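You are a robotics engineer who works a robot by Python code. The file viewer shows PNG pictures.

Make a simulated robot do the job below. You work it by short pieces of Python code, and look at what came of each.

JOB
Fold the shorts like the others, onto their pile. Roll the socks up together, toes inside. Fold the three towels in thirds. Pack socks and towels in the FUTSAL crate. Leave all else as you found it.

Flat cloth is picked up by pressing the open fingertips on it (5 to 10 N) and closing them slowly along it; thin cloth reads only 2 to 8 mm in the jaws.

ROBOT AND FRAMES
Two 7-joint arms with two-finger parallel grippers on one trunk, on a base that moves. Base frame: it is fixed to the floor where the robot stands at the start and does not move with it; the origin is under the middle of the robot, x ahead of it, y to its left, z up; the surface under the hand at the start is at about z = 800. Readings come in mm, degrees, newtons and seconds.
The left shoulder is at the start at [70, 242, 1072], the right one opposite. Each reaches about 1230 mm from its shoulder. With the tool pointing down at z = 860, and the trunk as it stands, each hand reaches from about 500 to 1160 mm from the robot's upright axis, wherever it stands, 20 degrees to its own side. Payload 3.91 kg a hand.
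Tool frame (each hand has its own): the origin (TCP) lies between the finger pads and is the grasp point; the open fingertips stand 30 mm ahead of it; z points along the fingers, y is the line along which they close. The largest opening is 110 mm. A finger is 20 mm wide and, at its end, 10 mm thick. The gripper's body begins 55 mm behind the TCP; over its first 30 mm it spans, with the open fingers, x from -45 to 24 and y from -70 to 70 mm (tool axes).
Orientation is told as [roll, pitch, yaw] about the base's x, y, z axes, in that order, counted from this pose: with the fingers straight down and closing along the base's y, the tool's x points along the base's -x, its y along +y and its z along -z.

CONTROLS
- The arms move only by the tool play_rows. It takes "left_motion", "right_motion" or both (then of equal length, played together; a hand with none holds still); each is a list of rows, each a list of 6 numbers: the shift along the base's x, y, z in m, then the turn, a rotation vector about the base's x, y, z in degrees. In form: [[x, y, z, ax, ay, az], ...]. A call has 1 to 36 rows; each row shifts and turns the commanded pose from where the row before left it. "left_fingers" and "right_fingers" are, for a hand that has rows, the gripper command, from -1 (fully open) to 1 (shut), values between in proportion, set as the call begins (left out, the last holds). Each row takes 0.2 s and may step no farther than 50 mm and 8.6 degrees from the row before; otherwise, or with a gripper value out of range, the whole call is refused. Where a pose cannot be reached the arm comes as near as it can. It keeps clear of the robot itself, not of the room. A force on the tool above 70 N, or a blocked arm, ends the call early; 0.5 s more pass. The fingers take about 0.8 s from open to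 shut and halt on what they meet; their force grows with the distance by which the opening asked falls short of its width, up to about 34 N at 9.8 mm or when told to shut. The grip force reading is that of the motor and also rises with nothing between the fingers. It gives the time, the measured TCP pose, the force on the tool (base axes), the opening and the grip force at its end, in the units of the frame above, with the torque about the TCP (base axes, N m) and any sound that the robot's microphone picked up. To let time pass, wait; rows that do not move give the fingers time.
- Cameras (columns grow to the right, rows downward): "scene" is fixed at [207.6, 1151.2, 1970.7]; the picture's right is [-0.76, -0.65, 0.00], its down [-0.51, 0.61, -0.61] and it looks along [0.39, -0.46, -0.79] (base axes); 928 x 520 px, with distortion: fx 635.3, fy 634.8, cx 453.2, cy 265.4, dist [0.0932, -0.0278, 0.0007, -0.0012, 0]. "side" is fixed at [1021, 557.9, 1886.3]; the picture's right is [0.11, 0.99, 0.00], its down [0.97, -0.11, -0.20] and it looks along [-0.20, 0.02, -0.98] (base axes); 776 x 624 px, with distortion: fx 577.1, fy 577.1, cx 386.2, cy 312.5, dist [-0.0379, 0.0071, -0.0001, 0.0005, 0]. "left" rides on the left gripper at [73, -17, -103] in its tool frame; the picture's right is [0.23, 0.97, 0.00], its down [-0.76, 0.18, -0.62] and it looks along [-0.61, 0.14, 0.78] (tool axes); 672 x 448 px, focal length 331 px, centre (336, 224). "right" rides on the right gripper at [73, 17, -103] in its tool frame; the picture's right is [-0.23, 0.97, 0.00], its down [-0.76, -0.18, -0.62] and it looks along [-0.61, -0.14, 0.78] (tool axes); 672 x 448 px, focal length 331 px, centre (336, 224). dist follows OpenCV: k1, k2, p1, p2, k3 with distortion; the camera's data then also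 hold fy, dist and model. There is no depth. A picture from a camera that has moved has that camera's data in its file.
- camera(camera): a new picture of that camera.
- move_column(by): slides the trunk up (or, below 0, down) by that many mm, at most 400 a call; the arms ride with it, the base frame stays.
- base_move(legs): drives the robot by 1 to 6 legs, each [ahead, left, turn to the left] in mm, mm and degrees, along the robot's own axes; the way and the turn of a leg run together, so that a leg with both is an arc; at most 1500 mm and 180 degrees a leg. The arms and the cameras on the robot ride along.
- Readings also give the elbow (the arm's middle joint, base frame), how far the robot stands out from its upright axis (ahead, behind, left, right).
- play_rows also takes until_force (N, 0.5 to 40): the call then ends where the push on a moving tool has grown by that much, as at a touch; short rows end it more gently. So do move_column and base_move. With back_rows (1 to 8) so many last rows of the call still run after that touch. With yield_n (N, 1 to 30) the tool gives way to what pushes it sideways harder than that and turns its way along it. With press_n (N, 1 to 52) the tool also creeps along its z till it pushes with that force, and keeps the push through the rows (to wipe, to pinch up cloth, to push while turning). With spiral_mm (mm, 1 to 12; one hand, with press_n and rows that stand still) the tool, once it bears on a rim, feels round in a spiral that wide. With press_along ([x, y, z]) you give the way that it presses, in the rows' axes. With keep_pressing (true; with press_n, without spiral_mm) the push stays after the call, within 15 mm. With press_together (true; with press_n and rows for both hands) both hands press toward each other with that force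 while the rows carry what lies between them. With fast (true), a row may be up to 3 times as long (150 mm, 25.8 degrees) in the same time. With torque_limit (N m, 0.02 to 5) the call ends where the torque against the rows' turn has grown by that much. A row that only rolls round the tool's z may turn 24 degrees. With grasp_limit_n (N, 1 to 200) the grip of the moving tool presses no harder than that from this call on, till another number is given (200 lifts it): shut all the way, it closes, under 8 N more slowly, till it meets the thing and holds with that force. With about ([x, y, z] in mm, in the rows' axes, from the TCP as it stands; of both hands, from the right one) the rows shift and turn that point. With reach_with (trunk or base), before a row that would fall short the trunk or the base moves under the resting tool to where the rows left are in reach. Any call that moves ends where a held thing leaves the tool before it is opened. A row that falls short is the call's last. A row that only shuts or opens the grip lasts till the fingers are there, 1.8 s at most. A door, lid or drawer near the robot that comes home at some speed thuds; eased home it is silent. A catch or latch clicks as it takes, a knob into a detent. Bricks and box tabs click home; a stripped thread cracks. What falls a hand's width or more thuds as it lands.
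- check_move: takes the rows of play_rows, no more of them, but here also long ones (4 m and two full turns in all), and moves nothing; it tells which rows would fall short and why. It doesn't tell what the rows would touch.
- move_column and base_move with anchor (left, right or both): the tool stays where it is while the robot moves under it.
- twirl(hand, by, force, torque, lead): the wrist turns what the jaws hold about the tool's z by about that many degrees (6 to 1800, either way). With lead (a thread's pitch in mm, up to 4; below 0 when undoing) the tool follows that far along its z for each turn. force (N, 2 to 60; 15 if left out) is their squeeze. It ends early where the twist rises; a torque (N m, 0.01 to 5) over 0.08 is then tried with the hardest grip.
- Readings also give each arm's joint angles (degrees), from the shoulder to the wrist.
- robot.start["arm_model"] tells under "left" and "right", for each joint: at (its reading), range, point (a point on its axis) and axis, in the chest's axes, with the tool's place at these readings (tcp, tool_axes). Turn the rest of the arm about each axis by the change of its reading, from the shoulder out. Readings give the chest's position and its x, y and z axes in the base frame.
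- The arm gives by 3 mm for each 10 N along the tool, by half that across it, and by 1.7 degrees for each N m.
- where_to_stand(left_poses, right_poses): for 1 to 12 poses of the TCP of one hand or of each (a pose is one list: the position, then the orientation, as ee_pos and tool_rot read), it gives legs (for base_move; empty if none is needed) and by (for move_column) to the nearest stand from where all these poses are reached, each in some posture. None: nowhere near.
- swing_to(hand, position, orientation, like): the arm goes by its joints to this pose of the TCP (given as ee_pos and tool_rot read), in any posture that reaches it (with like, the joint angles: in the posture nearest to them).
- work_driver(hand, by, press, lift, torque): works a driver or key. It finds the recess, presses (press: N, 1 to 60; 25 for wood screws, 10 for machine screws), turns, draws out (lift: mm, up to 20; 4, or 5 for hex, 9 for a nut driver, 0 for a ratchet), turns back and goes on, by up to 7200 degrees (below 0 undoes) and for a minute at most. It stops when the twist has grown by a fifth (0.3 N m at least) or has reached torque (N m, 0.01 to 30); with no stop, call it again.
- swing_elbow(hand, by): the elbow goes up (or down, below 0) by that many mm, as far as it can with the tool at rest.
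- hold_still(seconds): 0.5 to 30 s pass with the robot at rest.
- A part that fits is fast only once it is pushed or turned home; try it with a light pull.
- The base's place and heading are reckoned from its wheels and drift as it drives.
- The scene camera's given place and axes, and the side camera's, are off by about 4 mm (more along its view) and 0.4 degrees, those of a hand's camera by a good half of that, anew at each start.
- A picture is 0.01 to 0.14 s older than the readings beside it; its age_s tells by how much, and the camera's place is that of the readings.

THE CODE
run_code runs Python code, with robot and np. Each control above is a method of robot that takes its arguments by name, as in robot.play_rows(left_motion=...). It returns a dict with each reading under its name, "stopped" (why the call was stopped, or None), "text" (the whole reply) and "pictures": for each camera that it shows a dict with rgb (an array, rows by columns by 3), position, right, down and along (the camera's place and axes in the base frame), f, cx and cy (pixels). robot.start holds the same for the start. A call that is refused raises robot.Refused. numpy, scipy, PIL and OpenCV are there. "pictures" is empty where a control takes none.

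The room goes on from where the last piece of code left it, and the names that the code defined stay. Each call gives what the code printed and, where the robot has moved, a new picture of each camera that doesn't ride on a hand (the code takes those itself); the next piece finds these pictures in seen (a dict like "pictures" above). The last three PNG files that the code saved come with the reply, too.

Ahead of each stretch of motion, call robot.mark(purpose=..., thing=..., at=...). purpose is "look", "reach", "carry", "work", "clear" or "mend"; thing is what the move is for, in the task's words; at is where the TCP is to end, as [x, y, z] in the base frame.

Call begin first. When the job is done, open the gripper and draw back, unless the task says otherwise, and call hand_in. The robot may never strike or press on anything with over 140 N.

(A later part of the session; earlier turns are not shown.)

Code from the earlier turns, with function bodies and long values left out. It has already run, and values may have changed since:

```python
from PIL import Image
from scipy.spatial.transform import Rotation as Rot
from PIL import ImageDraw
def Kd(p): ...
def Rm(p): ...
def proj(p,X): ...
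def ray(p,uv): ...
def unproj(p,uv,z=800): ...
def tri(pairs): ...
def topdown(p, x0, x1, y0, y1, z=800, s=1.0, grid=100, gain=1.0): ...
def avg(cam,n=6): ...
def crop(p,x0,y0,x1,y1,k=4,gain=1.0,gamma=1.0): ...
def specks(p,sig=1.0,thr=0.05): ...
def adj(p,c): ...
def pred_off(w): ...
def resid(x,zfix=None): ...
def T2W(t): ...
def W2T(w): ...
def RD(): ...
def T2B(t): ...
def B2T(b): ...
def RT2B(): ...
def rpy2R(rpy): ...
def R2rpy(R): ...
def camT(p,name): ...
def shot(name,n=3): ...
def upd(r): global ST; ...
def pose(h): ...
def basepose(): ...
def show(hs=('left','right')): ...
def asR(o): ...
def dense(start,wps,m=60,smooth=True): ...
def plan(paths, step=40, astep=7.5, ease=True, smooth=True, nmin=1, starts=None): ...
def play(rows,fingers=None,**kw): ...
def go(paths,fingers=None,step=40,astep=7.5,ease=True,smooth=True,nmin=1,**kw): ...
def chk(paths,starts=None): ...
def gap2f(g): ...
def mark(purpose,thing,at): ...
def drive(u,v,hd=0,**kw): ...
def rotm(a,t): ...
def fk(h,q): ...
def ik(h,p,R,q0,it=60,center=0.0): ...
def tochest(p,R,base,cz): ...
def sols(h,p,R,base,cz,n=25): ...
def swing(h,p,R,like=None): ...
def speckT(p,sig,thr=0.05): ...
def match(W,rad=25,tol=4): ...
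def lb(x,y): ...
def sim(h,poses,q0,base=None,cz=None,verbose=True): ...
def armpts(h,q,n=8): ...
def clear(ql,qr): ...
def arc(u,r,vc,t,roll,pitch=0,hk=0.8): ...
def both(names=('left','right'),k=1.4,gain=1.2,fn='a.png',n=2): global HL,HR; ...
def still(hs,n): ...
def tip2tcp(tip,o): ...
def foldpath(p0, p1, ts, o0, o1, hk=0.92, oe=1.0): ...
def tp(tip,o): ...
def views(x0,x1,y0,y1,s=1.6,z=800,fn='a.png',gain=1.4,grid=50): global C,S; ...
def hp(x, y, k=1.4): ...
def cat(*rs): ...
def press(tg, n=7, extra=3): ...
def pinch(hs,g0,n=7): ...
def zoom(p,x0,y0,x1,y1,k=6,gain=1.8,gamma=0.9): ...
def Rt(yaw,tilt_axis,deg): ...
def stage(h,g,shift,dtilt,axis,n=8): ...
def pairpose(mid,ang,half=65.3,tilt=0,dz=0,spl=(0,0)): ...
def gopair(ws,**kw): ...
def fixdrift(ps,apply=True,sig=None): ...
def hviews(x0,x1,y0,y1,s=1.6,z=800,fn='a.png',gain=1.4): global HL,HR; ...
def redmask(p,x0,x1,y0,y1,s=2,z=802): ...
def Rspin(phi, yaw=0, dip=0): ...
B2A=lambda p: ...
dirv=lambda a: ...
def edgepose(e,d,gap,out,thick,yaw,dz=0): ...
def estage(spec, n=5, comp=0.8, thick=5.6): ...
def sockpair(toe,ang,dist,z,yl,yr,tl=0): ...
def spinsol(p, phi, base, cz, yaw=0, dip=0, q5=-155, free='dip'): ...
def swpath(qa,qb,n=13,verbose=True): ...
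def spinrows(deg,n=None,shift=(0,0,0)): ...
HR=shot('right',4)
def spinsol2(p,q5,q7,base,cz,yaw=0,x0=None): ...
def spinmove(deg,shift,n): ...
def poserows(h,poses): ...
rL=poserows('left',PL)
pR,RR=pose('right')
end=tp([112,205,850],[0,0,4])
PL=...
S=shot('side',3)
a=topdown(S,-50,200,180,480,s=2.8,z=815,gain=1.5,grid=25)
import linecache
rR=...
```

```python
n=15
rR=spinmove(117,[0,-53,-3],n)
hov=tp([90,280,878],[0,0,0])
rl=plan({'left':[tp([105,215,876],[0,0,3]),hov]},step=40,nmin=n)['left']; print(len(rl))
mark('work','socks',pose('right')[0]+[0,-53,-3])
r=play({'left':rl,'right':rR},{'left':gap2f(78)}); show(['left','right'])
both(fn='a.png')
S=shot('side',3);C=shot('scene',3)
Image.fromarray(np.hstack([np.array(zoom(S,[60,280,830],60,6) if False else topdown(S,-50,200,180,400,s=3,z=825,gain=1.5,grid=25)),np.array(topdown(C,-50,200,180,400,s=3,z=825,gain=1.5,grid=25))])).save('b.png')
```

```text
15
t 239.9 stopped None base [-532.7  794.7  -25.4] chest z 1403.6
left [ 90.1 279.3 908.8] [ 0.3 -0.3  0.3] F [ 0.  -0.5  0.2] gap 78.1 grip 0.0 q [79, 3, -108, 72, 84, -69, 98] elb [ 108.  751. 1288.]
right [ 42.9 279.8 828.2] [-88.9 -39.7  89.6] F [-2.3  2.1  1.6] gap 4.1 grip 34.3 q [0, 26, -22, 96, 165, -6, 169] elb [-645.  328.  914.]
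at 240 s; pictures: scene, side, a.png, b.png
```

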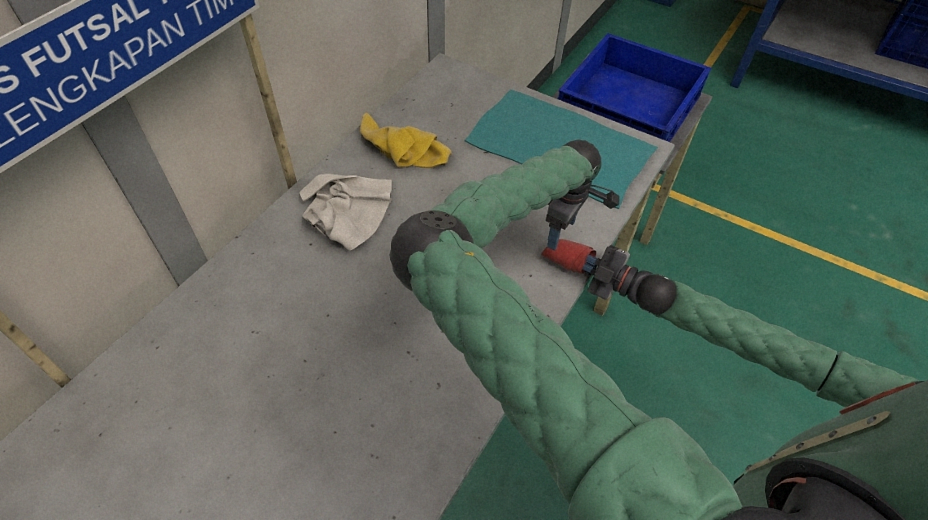

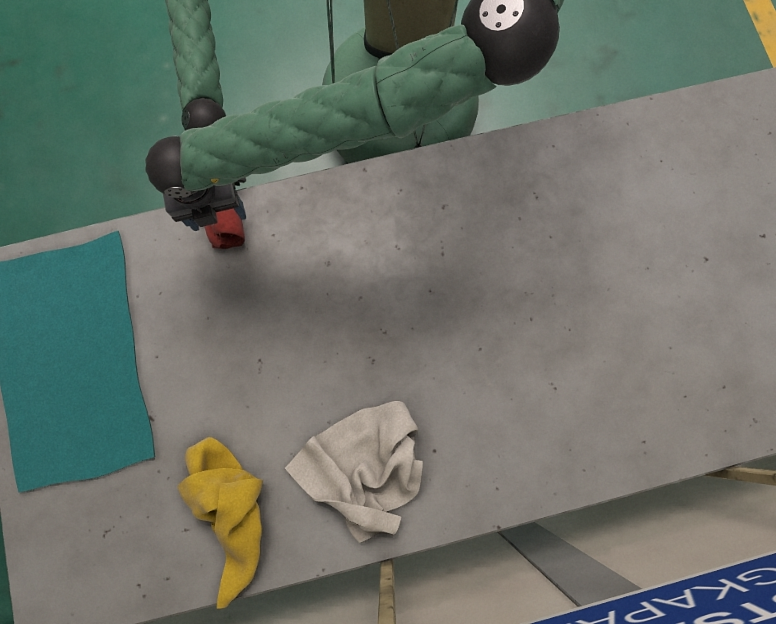

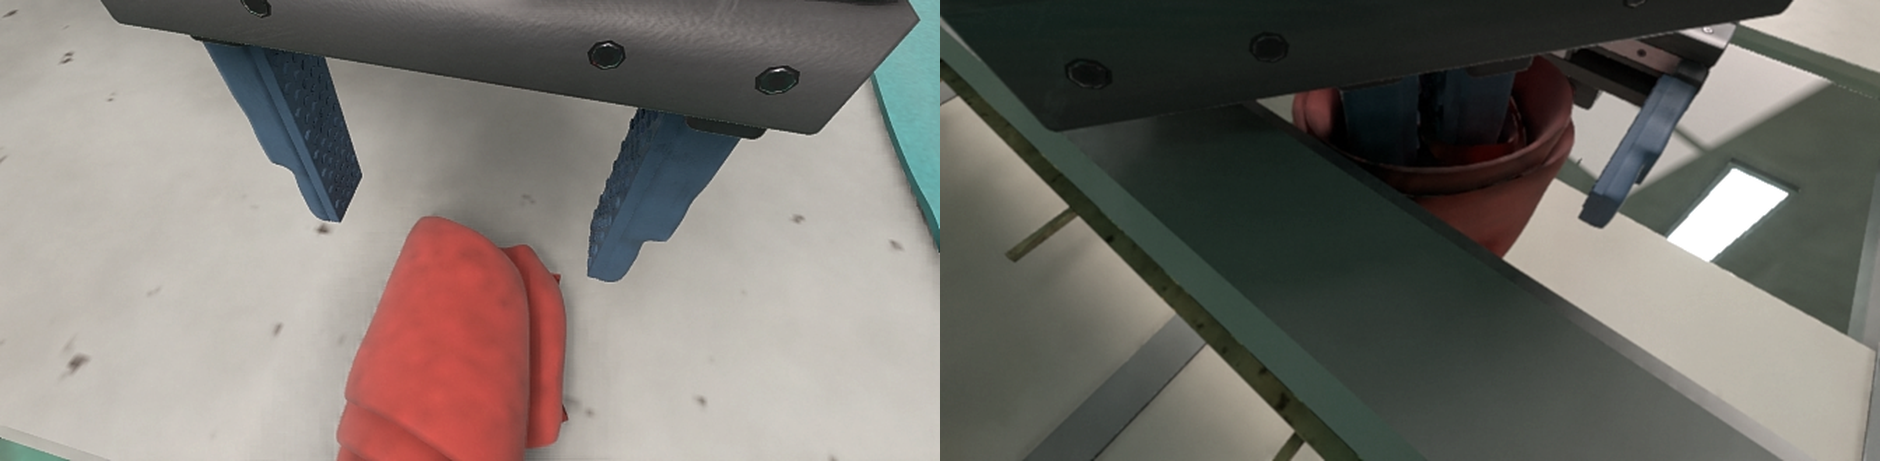

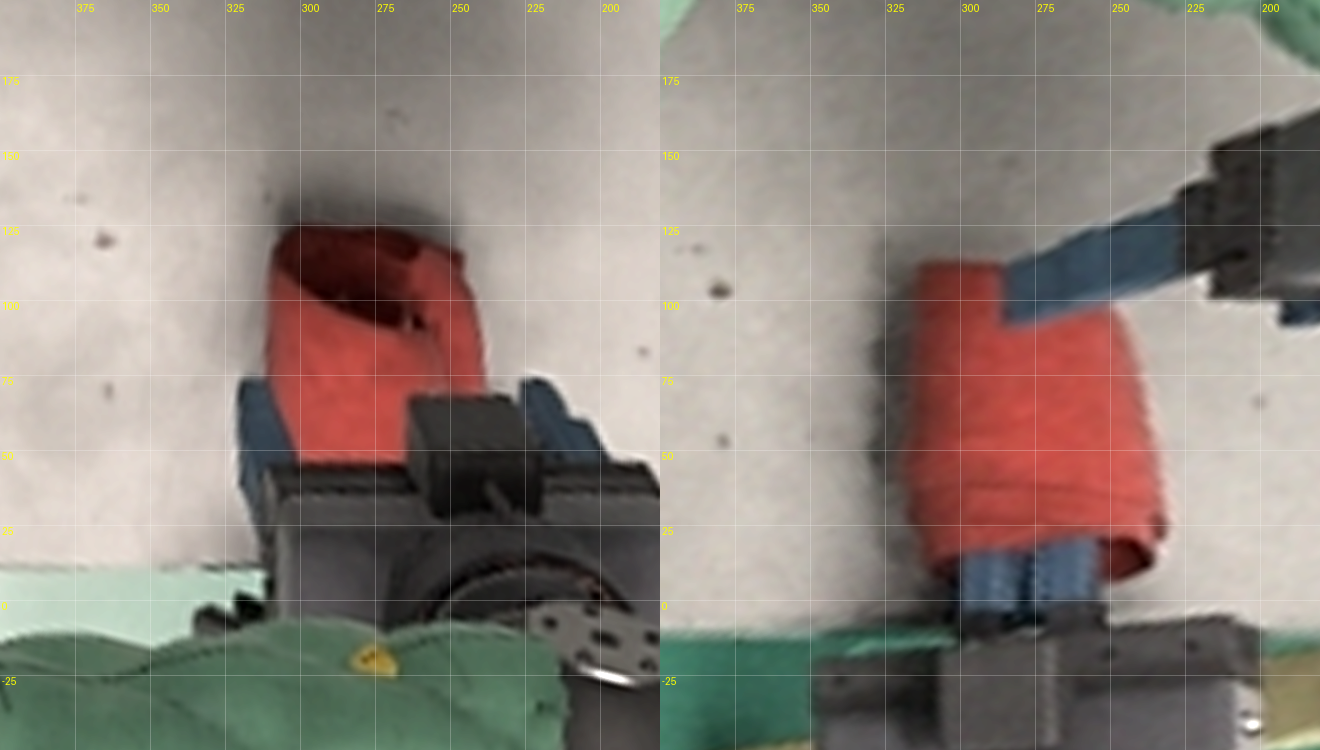

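```python
gA=tp([88,281,817],[0,0,0])
mark('reach','socks',gA[0])
rl=plan({'left':[gA]},step=20)['left']; print(len(rl))
r=play({'left':rl,'right':np.zeros((len(rl),6))},{'right':gap2f(20)}); show(['left','right'])
r=play(still(['left','right'],3),{'left':gap2f(24),'right':gap2f(12.5)}); show(['left','right'])
both(fn='a.png')
S=shot('side',3);C=shot('scene',3)
Image.fromarray(np.hstack([np.array(topdown(S,-50,200,180,400,s=3,z=825,gain=1.5,grid=25)),np.array(topdown(C,-50,200,180,400,s=3,z=825,gain=1.5,grid=25))])).save('b.png')
```

```text
5
t 241.8 stopped None base [-532.7  794.7  -25.4] chest z 1404.0
left [ 88.2 281.8 847.1] [-0.2  0.  -0.2] F [ 0.3 -0.3  0.1] gap 78.1 grip 0.0 q [75, 2, -110, 68, 82, -66, 96] elb [  94.  745. 1250.]
right [ 42.5 279.5 830.5] [-89.1 -39.7  89.8] F [-2.2  1.3  7.5] gap 13.3 grip 0.0 q [0, 27, -22, 96, 165, -6, 169] elb [-645.  328.  915.]
t 243.7 stopped None base [-532.7  794.7  -25.4] chest z 1404.0
left [ 91.  282.5 846.6] [-0.2 -0.2 -0.1] F [ 7.9 -2.3  0.1] gap 27.4 grip 11.0 q [75, 2, -109, 68, 82, -66, 96] elb [  94.  746. 1250.]
right [ 40.3 280.3 829.2] [-88.7 -39.4  89.6] F [-9.3  3.9  3.3] gap 9.2 grip 0.1 q [-1, 27, -22, 96, 165, -6, 169] elb [-647.  327.  915.]
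at 244 s; pictures: scene, side, a.png, b.png
```

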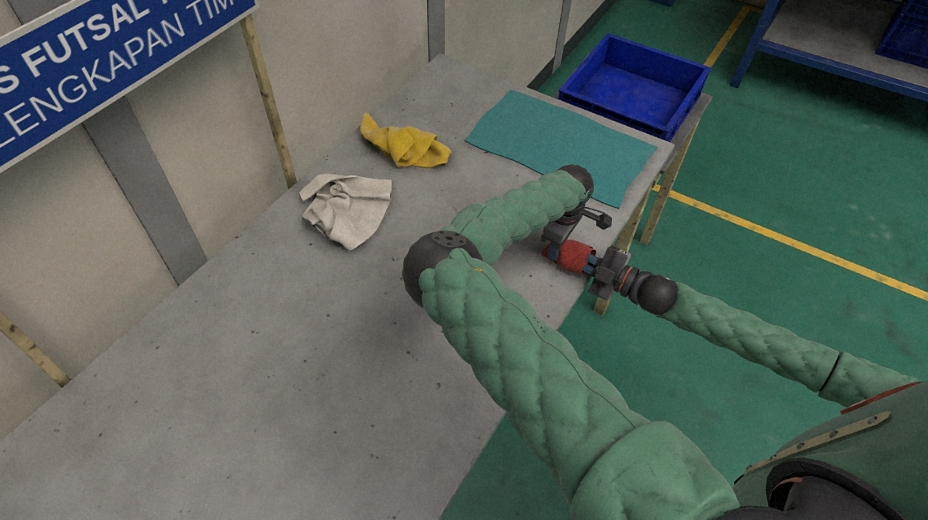

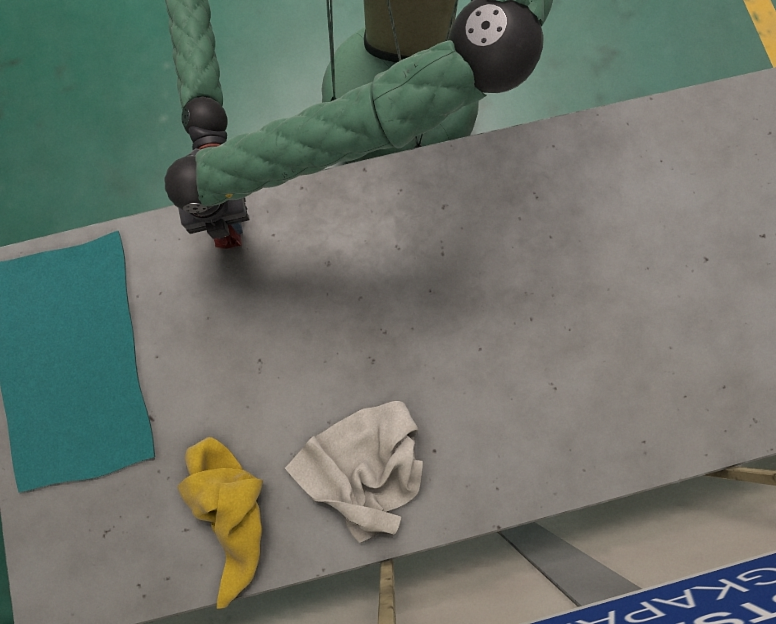

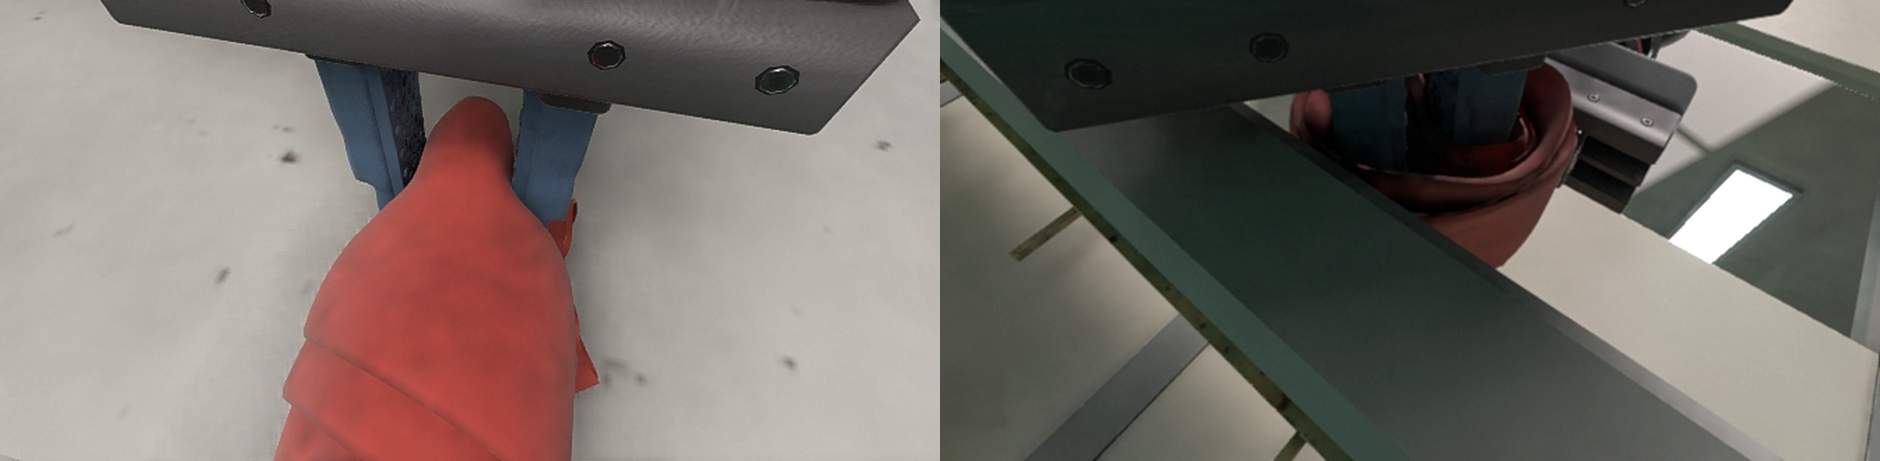

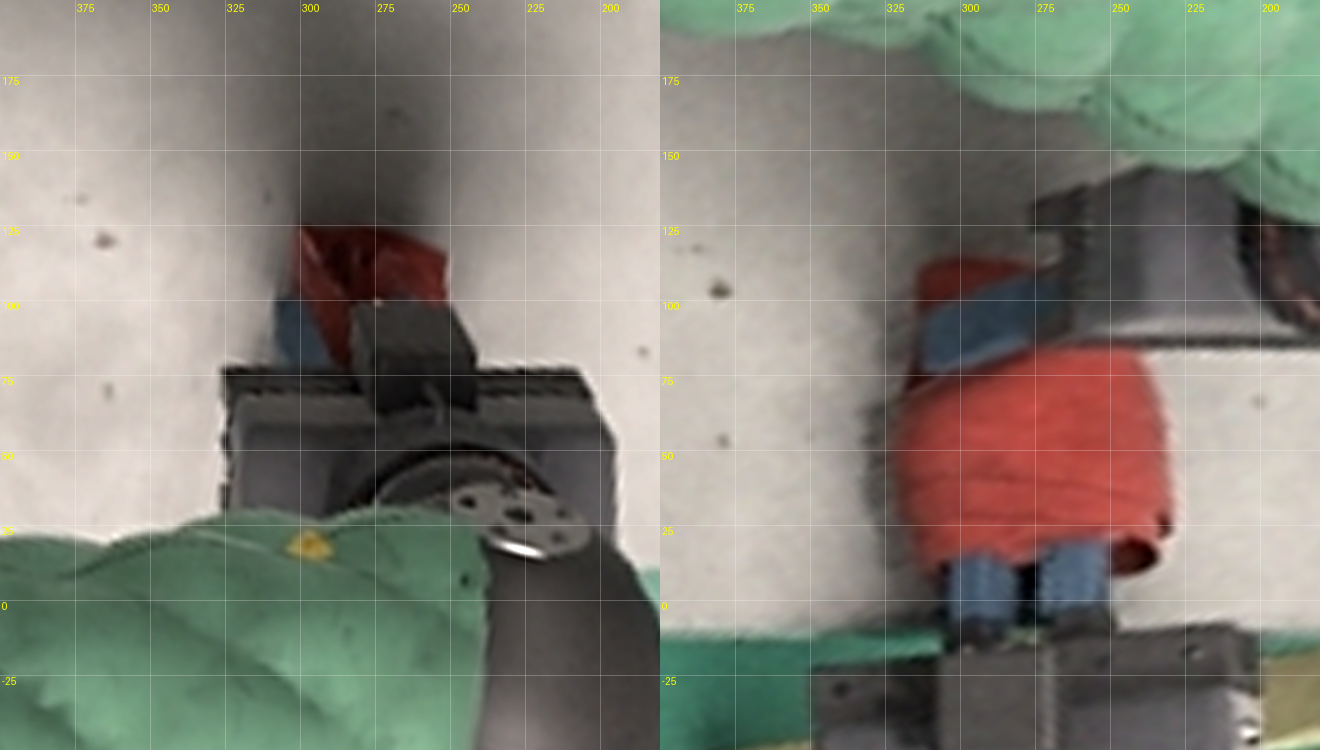

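```python
pL,RL=pose('left'); pR,RR=pose('right')
mark('clear','socks',pR+[-55,0,0])
n=6
mk=lambda sh,n: np.tile(np.r_[RT2B()@np.asarray(sh,float)/1000/n,0,0,0],(n,1))
r=play({'left':np.vstack([np.zeros((1,6)),mk([8,0,0],n)]),'right':np.vstack([np.zeros((1,6)),mk([-16,0,1],n)])},{'left':1,'right':gap2f(7.5)},grasp_limit_n=15); show(['left','right'])
both(fn='a.png')
S=shot('side',3);C=shot('scene',3)
Image.fromarray(np.hstack([np.array(topdown(S,-50,200,180,400,s=3,z=825,gain=1.5,grid=25)),np.array(topdown(C,-50,200,180,400,s=3,z=825,gain=1.5,grid=25))])).save('b.png')
```

```text
t 246.4 stopped None base [-532.7  794.7  -25.4] chest z 1403.1
left [ 96.1 281.9 846.6] [-0.2  0.3  0. ] F [-2.7 -1.2  0.9] gap 9.6 grip 12.7 q [75, 2, -110, 67, 83, -66, 95] elb [  94.  745. 1251.]
right [ 27.3 280.  829.7] [-88.8 -39.3  89.8] F [0.5 2.9 0.1] gap 7.0 grip 0.1 q [-2, 27, -21, 97, 165, -6, 169] elb [-660.  327.  917.]
at 247 s; pictures: scene, side, a.png, b.png
```

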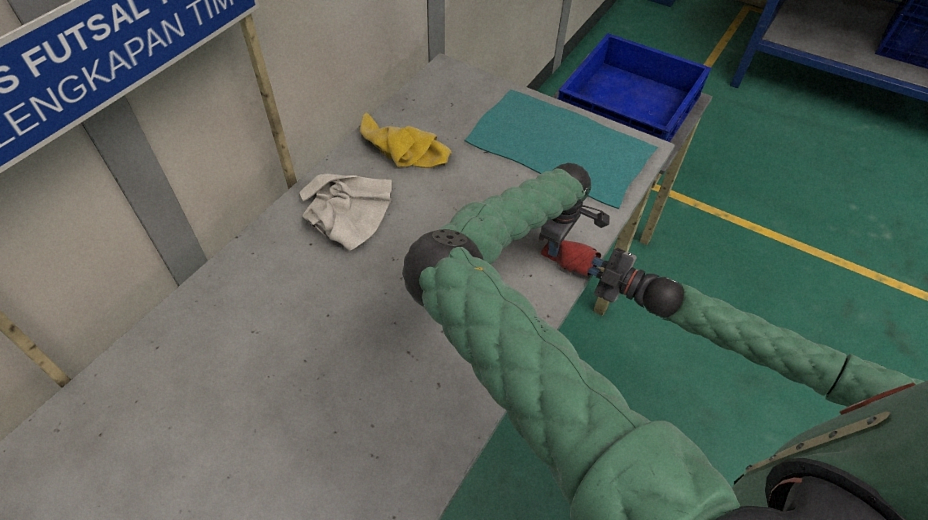

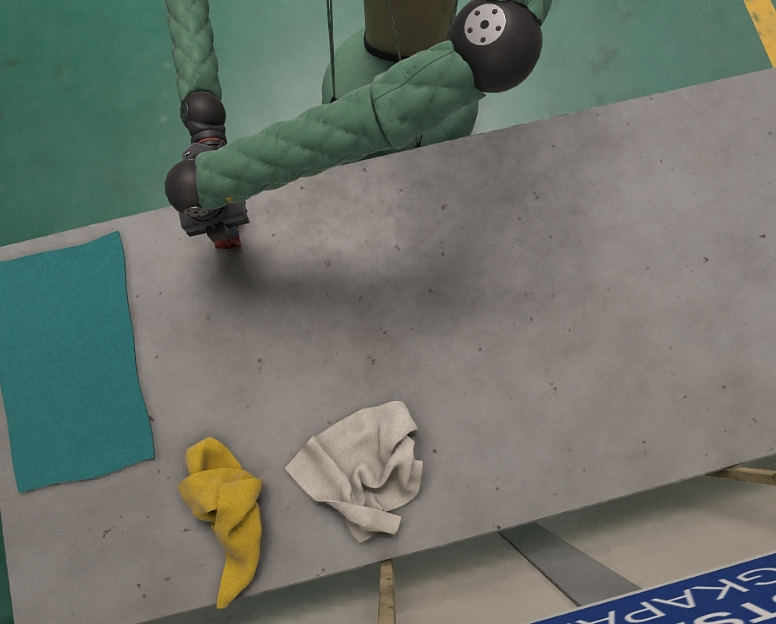

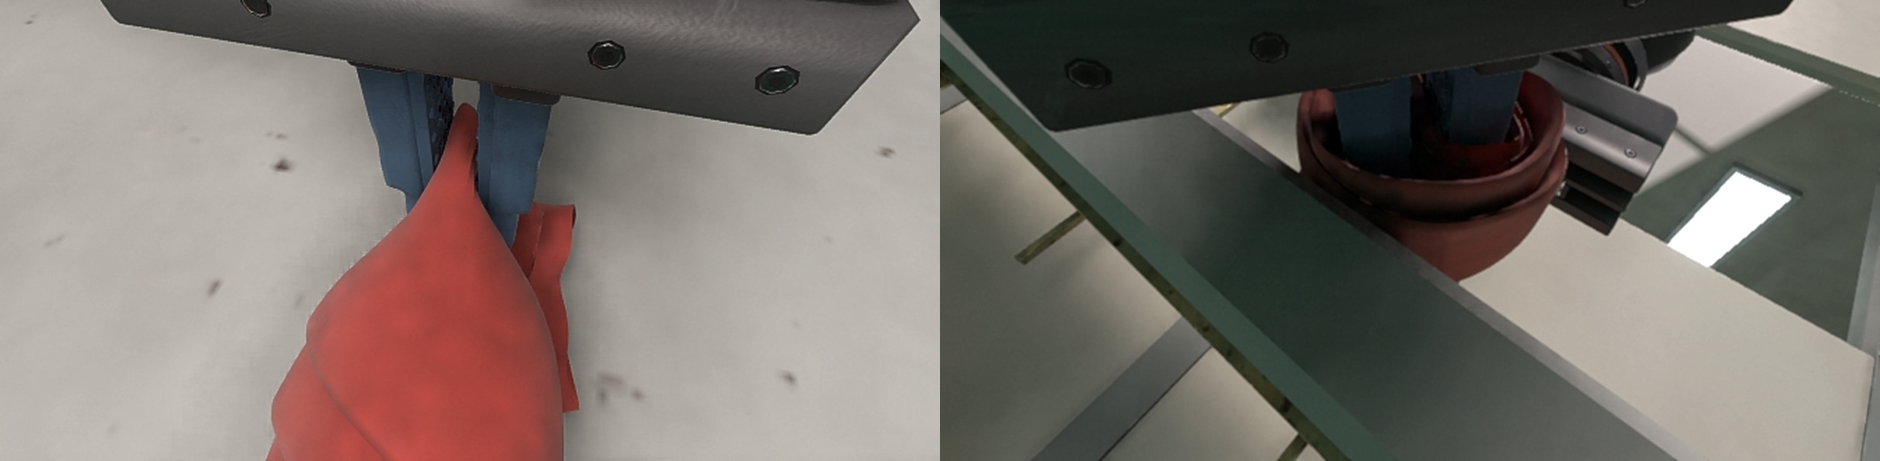

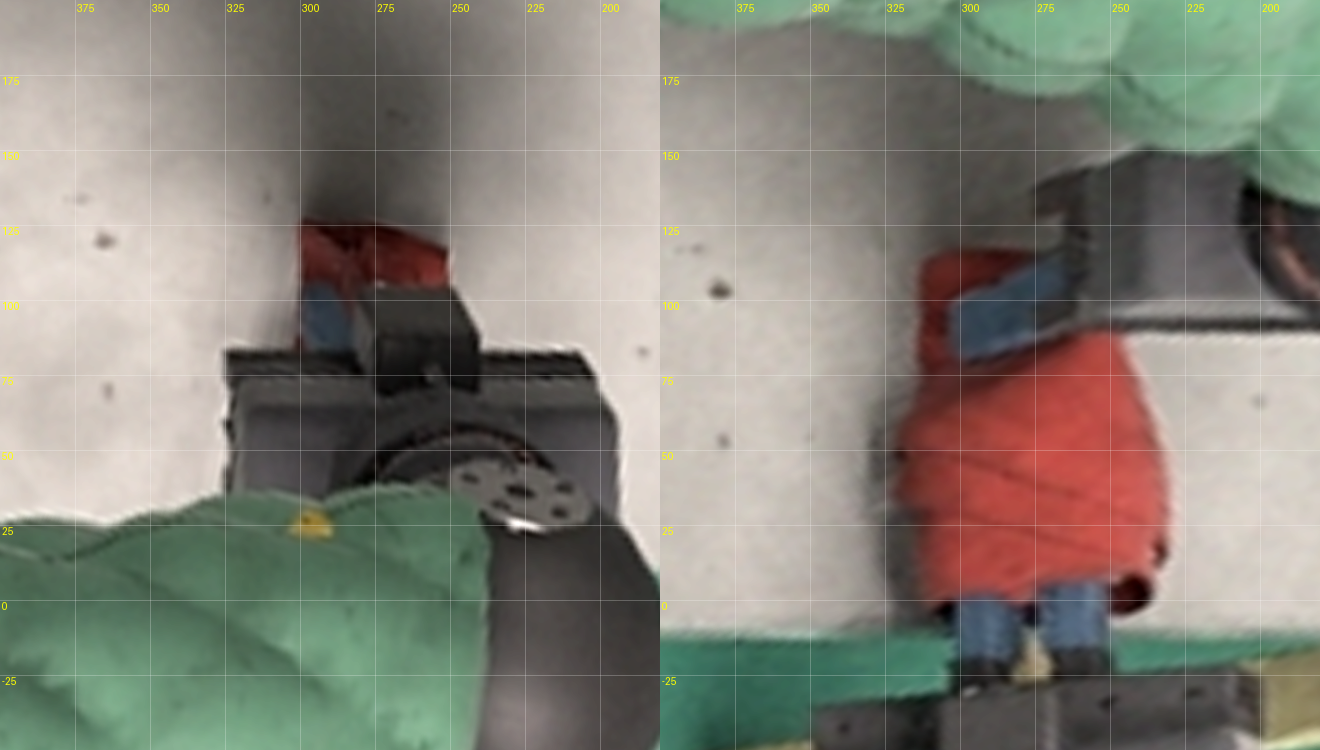

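```python
pR,RR=pose('right'); H0=shot('right',2)
mark('mend','socks',pR+[5,0,5])
r=play({'right':np.vstack([spinmove(-38,[5,0,6],5),np.zeros((2,6))])},{'right':gap2f(26)},grasp_limit_n=200); show(['left','right'])
H1=shot('right',2)
r=play({'right':np.vstack([mk([0,0,-3],2),np.zeros((1,6))])},{'right':gap2f(8)}); show(['left','right'])
both(fn='a.png')
Image.fromarray(np.hstack([np.array(crop(h,180,60,460,300,2.2,1.8))[::-1,::-1] for h in (H0,H1,HR)])).save('c.png')
S=shot('side',3);C=shot('scene',3)
Image.fromarray(np.hstack([np.array(topdown(S,-50,200,180,400,s=3,z=825,gain=1.5,grid=25)),np.array(topdown(C,-50,200,180,400,s=3,z=825,gain=1.5,grid=25))])).save('b.png')
```

```text
t 249.6 stopped None base [-532.7  794.7  -25.4] chest z 1403.1
left [ 96.8 281.9 847.3] [-0.5  0.2  0. ] F [ 1.3 -0.4  3. ] gap 9.2 grip 12.2 q [75, 2, -110, 67, 83, -65, 95] elb [  95.  747. 1251.]
right [ 32.  280.1 836.1] [-89.1  -1.5  90.3] F [-3.8  2.5 -2.2] gap 22.2 grip 0.1 q [-2, 26, -20, 98, 146, -6, 148] elb [-657.  338.  911.]
t 251.3 stopped None base [-532.7  794.7  -25.4] chest z 1403.1
left [ 96.7 281.9 846.7] [-0.5  0.1  0. ] F [1.9 0.  0.9] gap 9.2 grip 12.6 q [75, 2, -110, 67, 83, -65, 95] elb [  95.  746. 1251.]
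right [ 32.1 279.8 833.4] [-89.   -1.5  90.3] F [-3.9  2.1 -0.2] gap 8.1 grip 0.1 q [-2, 26, -20, 97, 146, -6, 148] elb [-656.  340.  910.]
at 254 s; pictures: scene, side, a.png, c.png, b.png
```

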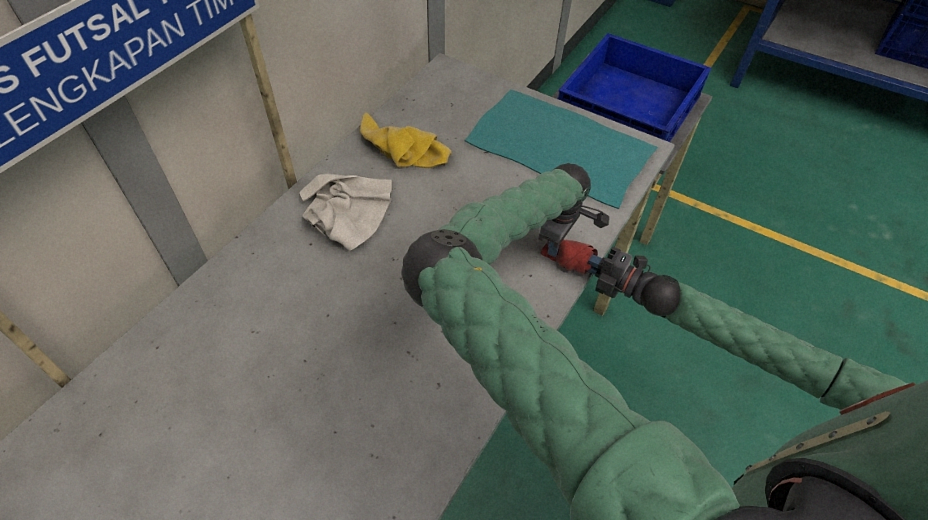

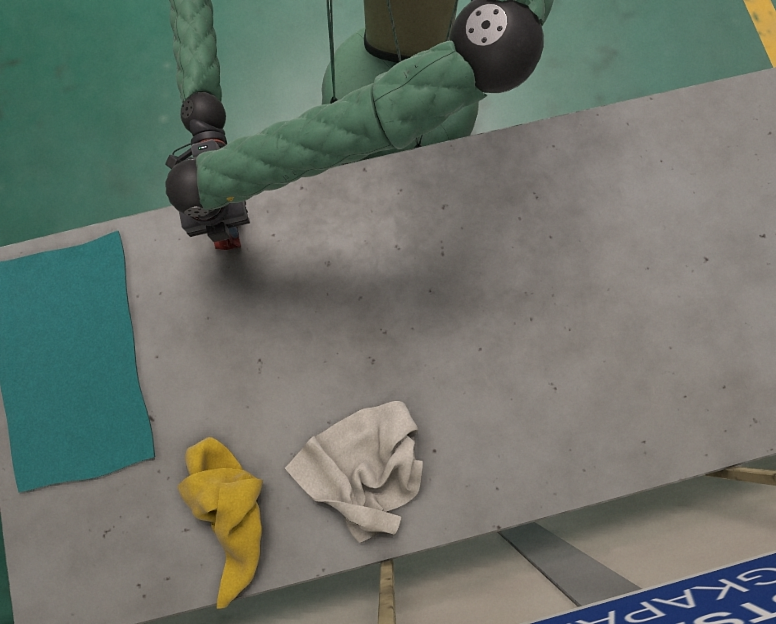

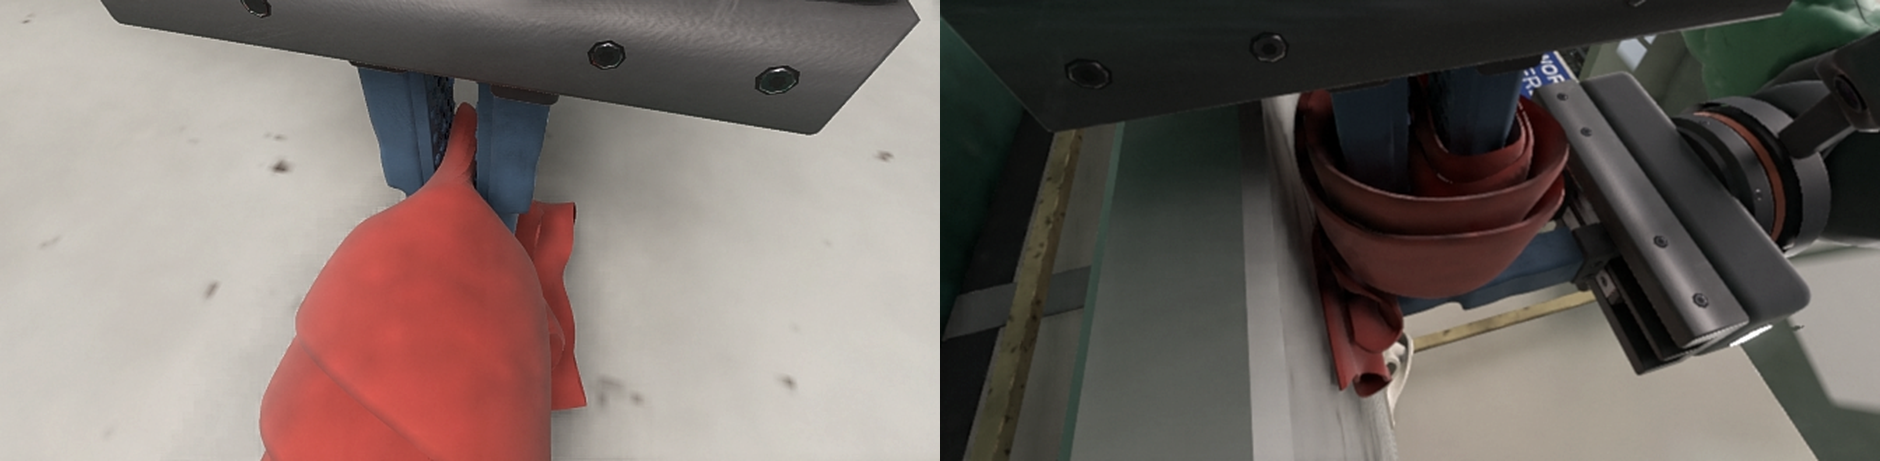

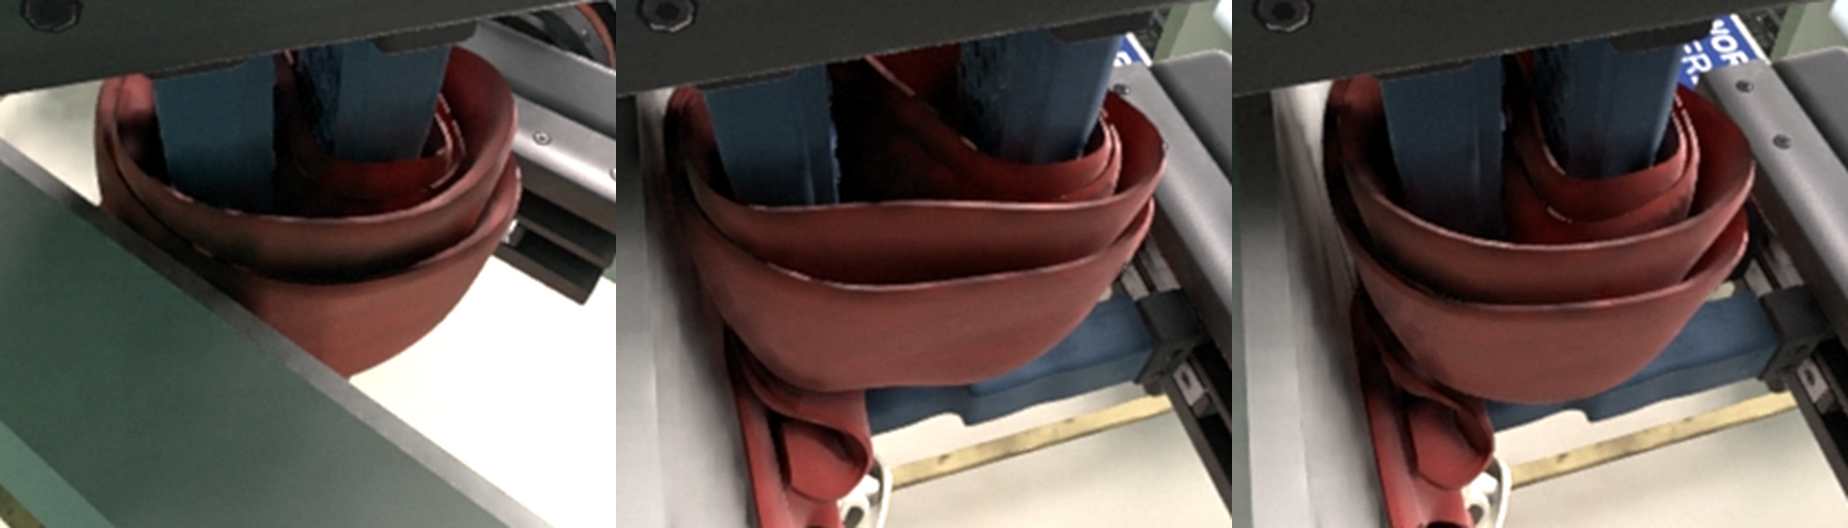

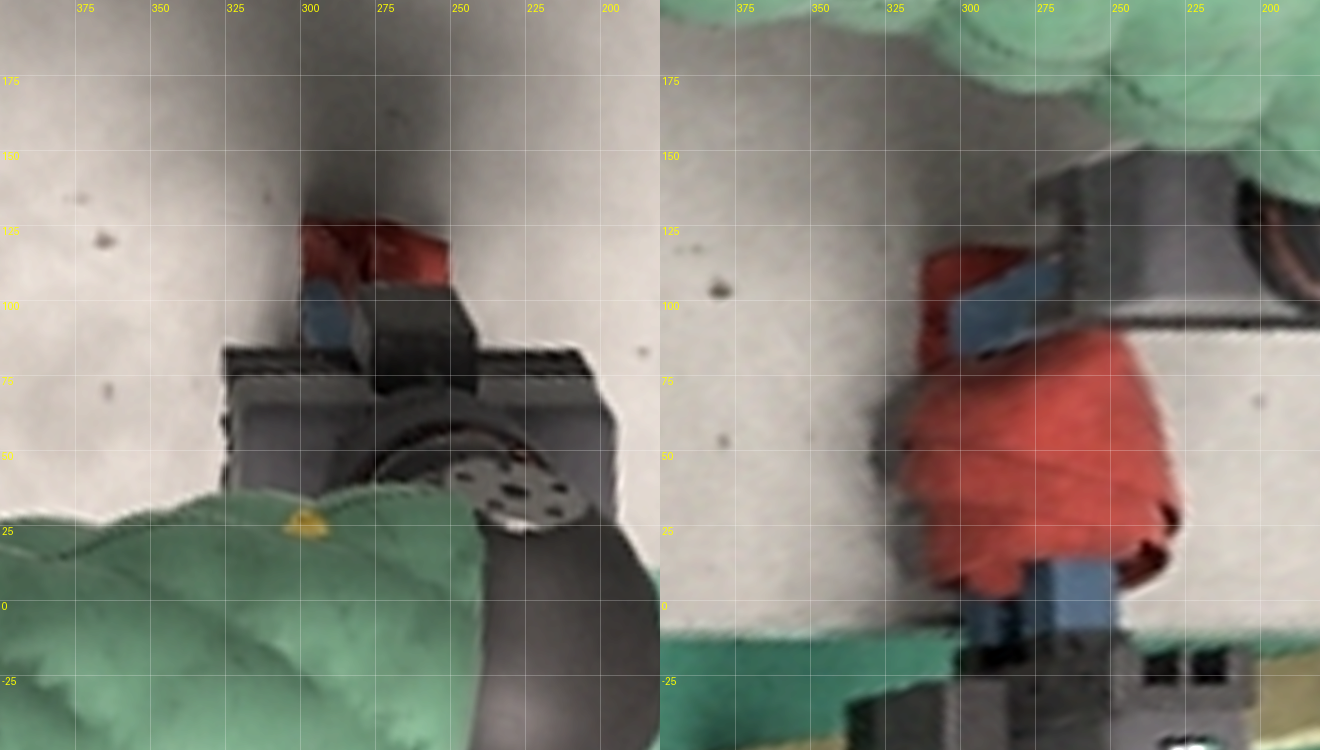

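```python
pR,RR=pose('right'); H0=HR
mark('clear','socks',pR+[-60,0,0])
r=play({'right':np.vstack([mk([-17,0,-1],4)])}); show(['left','right'])
both(fn='a.png')
Image.fromarray(np.hstack([np.array(crop(h,180,60,460,300,2.2,1.8))[::-1,::-1] for h in (H0,HR)])).save('c.png')
S=shot('side',3);C=shot('scene',3)
Image.fromarray(np.hstack([np.array(topdown(S,-50,200,180,400,s=3,z=825,gain=1.5,grid=25)),np.array(topdown(C,-50,200,180,400,s=3,z=825,gain=1.5,grid=25))])).save('b.png')
```

```text
t 255.4 stopped None base [-532.7  794.7  -25.4] chest z 1403.1
left [ 95.9 282.  846.7] [-0.4  0.2  0. ] F [-1.5 -0.5  0.9] gap 8.9 grip 12.7 q [75, 2, -110, 67, 83, -65, 95] elb [  95.  746. 1251.]
right [ 16.6 279.5 832.7] [-89.   -1.5  90.3] F [-0.5  2.5 -0.3] gap 8.1 grip 0.4 q [-4, 26, -18, 98, 146, -6, 148] elb [-670.  342.  912.]
at 255 s; pictures: scene, side, a.png, c.png, b.png
```

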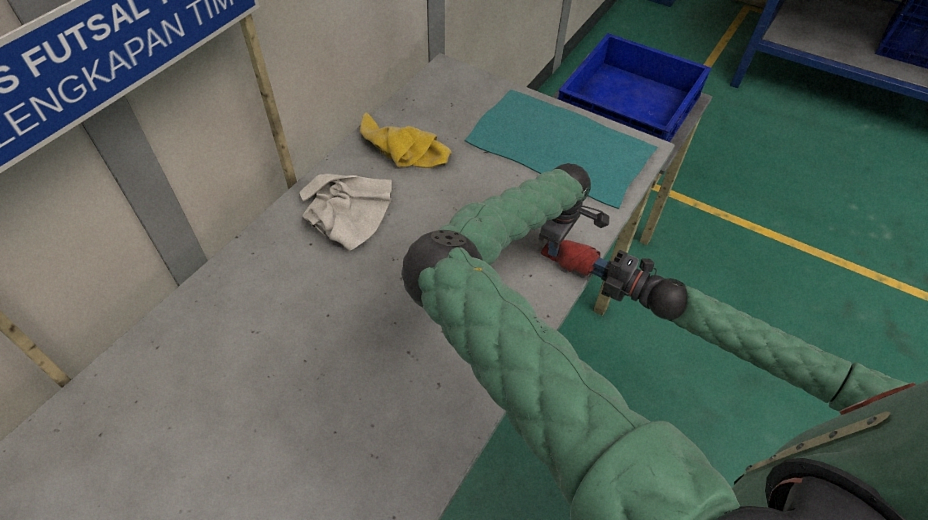

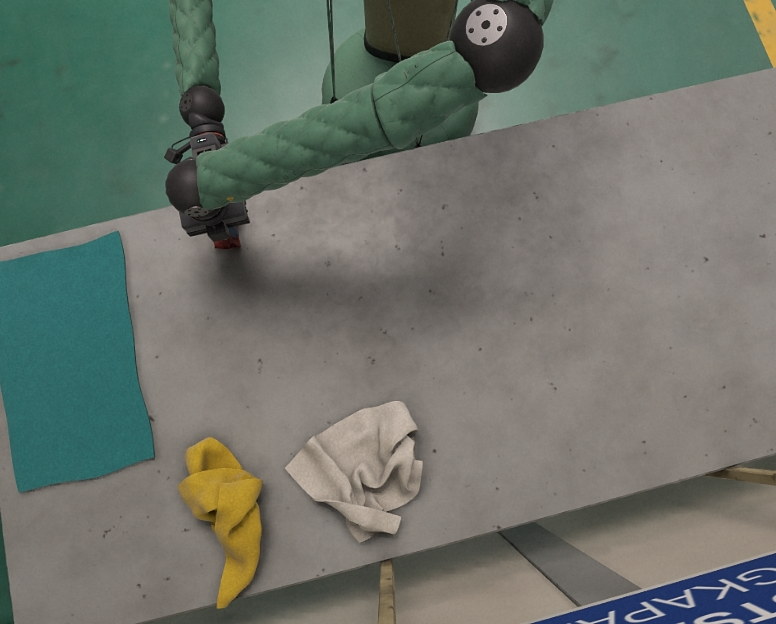

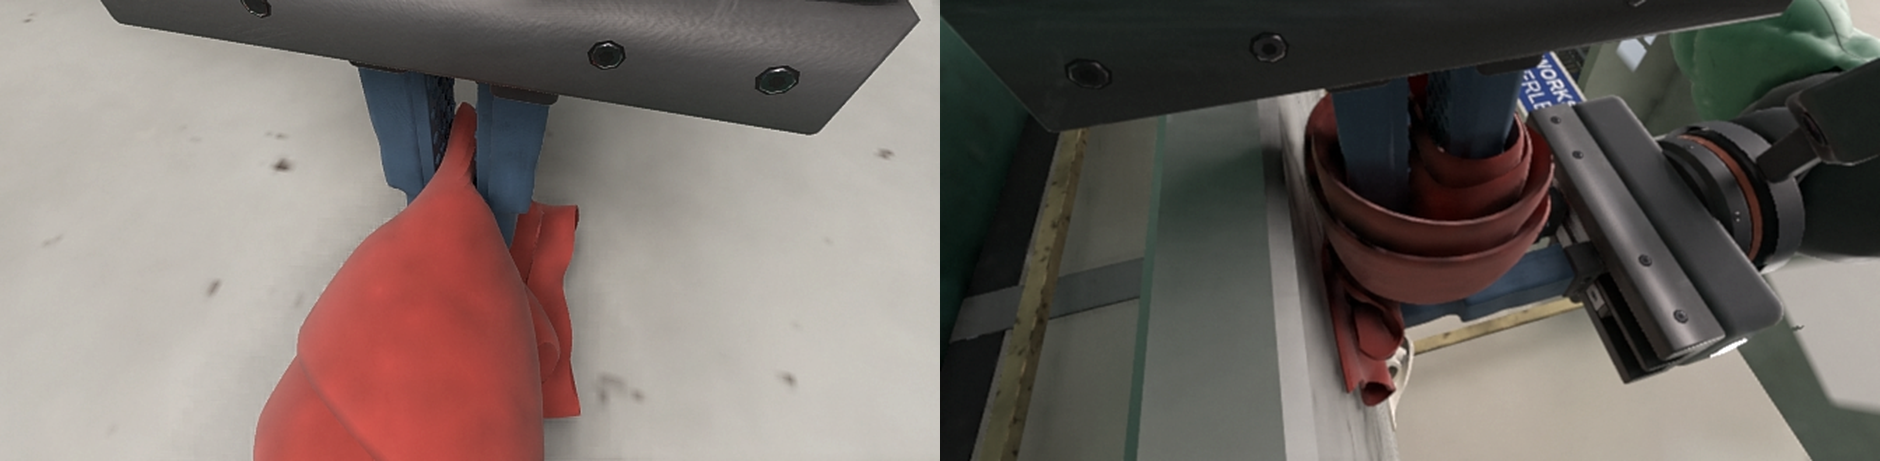

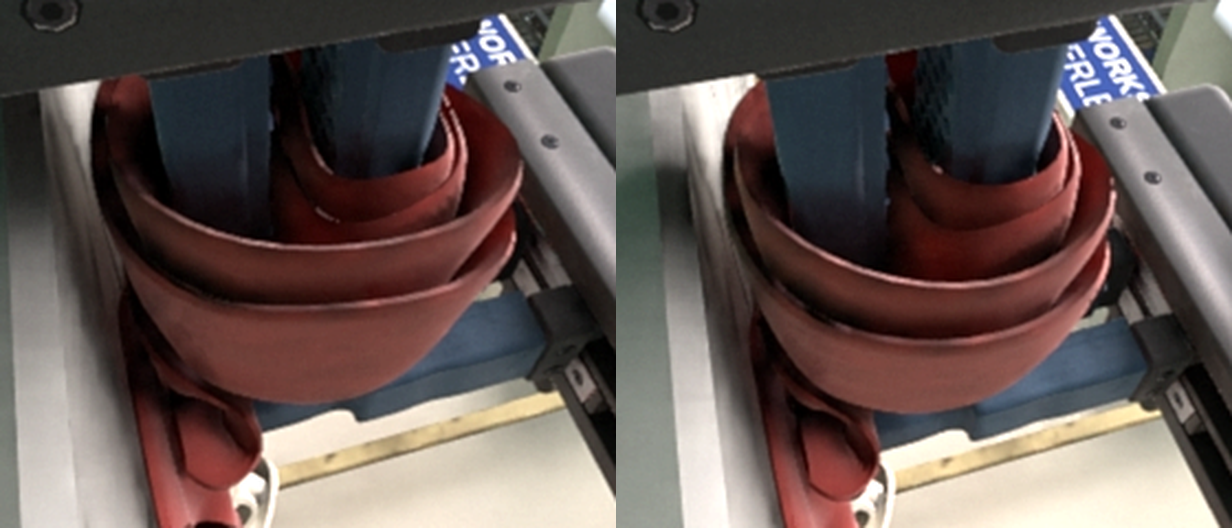

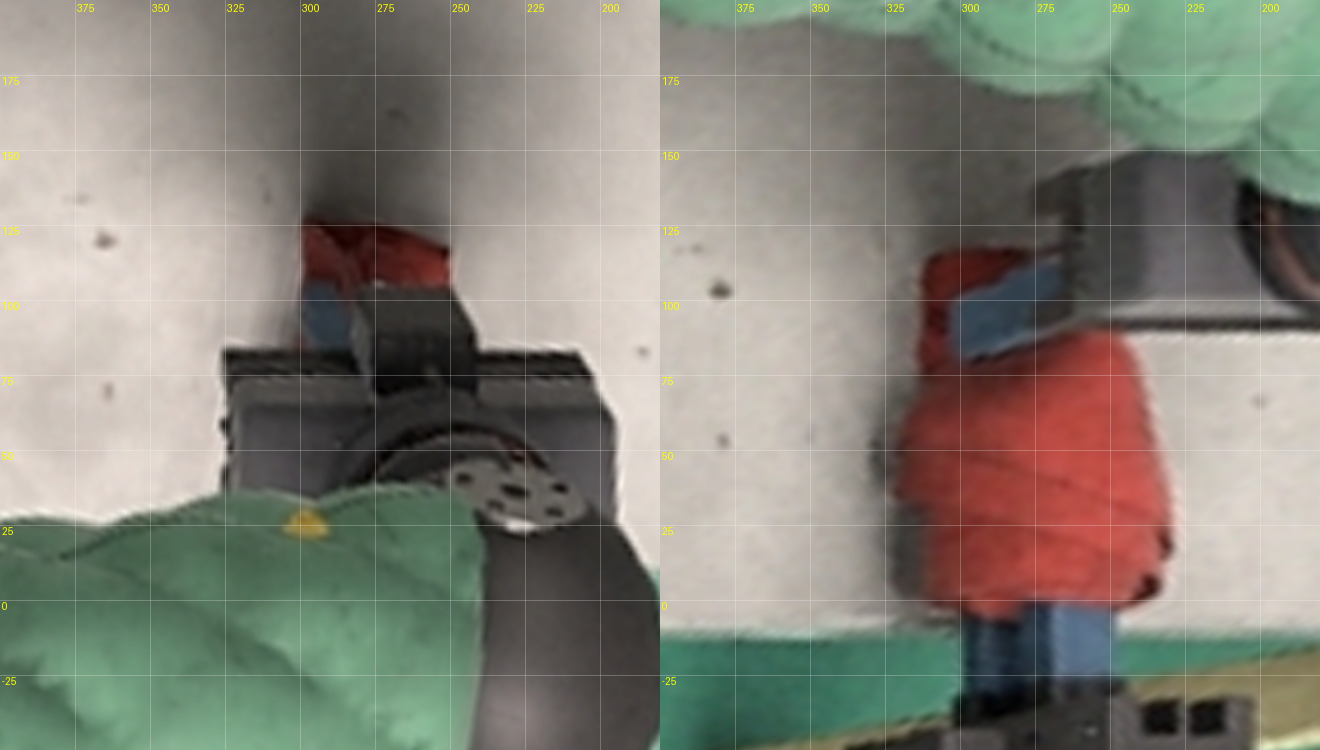

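```python
pR,RR=pose('right')
def toolpts(p,pts): return proj(p,pR+np.array(pts,float)@RR.T)
im=Image.fromarray(np.clip(HR['rgb'].astype(float)*1.9,0,255).astype(np.uint8)).crop((180,60,500,360)).resize((1280,1200),Image.BICUBIC)
d=ImageDraw.Draw(im)
for z in range(-55,35,5):
    uv=(toolpts(HR,[[10,-22,z],[10,22,z]])-[180,60]+.5)*4
    d.line([tuple(uv[0]),tuple(uv[1])],fill=(255,255,0) if z%10==0 else (0,255,255)); 
im=im.rotate(180); d=ImageDraw.Draw(im)
for z in range(-50,35,10):
    uv=np.array([1280,1200])-(toolpts(HR,[[10,-24,z]])[0]-[180,60]+.5)*4; d.text(tuple(uv),str(z),fill=(255,255,255))
im.save('a.png')
u=proj(C,np.array([[30,280,835.]]))[0]
im=Image.fromarray(np.clip(C['rgb'].astype(float)*1.7,0,255).astype(np.uint8)).crop((int(u[0]-55),int(u[1]-55),int(u[0]+75),int(u[1]+45))).resize((1170,900),Image.BICUBIC); im.save('b.png')
for pitch in (0,8,15):
  for uu in (-16,-12):
    R=Rot.from_euler('y',pitch,degrees=True).as_matrix()@rpy2R([0,0,0])
    t=tp([uu-20*np.tan(np.radians(pitch)),279.5,813],R)
    print(pitch,uu,t[0].round(1),end=' '); chk({'left':[tp([96,282,885],[0,0,0]),(t[0]+[0,0,65],t[1]),t]})
```

```text
0 -16 [-16.  279.5 843. ] every row is in reach
0 -12 [-12.  279.5 843. ] every row is in reach
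8 -16 [-14.6 279.5 842.7] every row is in reach
8 -12 [-10.6 279.5 842.7] every row is in reach
15 -16 [-13.6 279.5 842. ] every row is in reach
15 -12 [ -9.6 279.5 842. ] every row is in reach
at 255 s; pictures: scene, side, a.png, b.png
```

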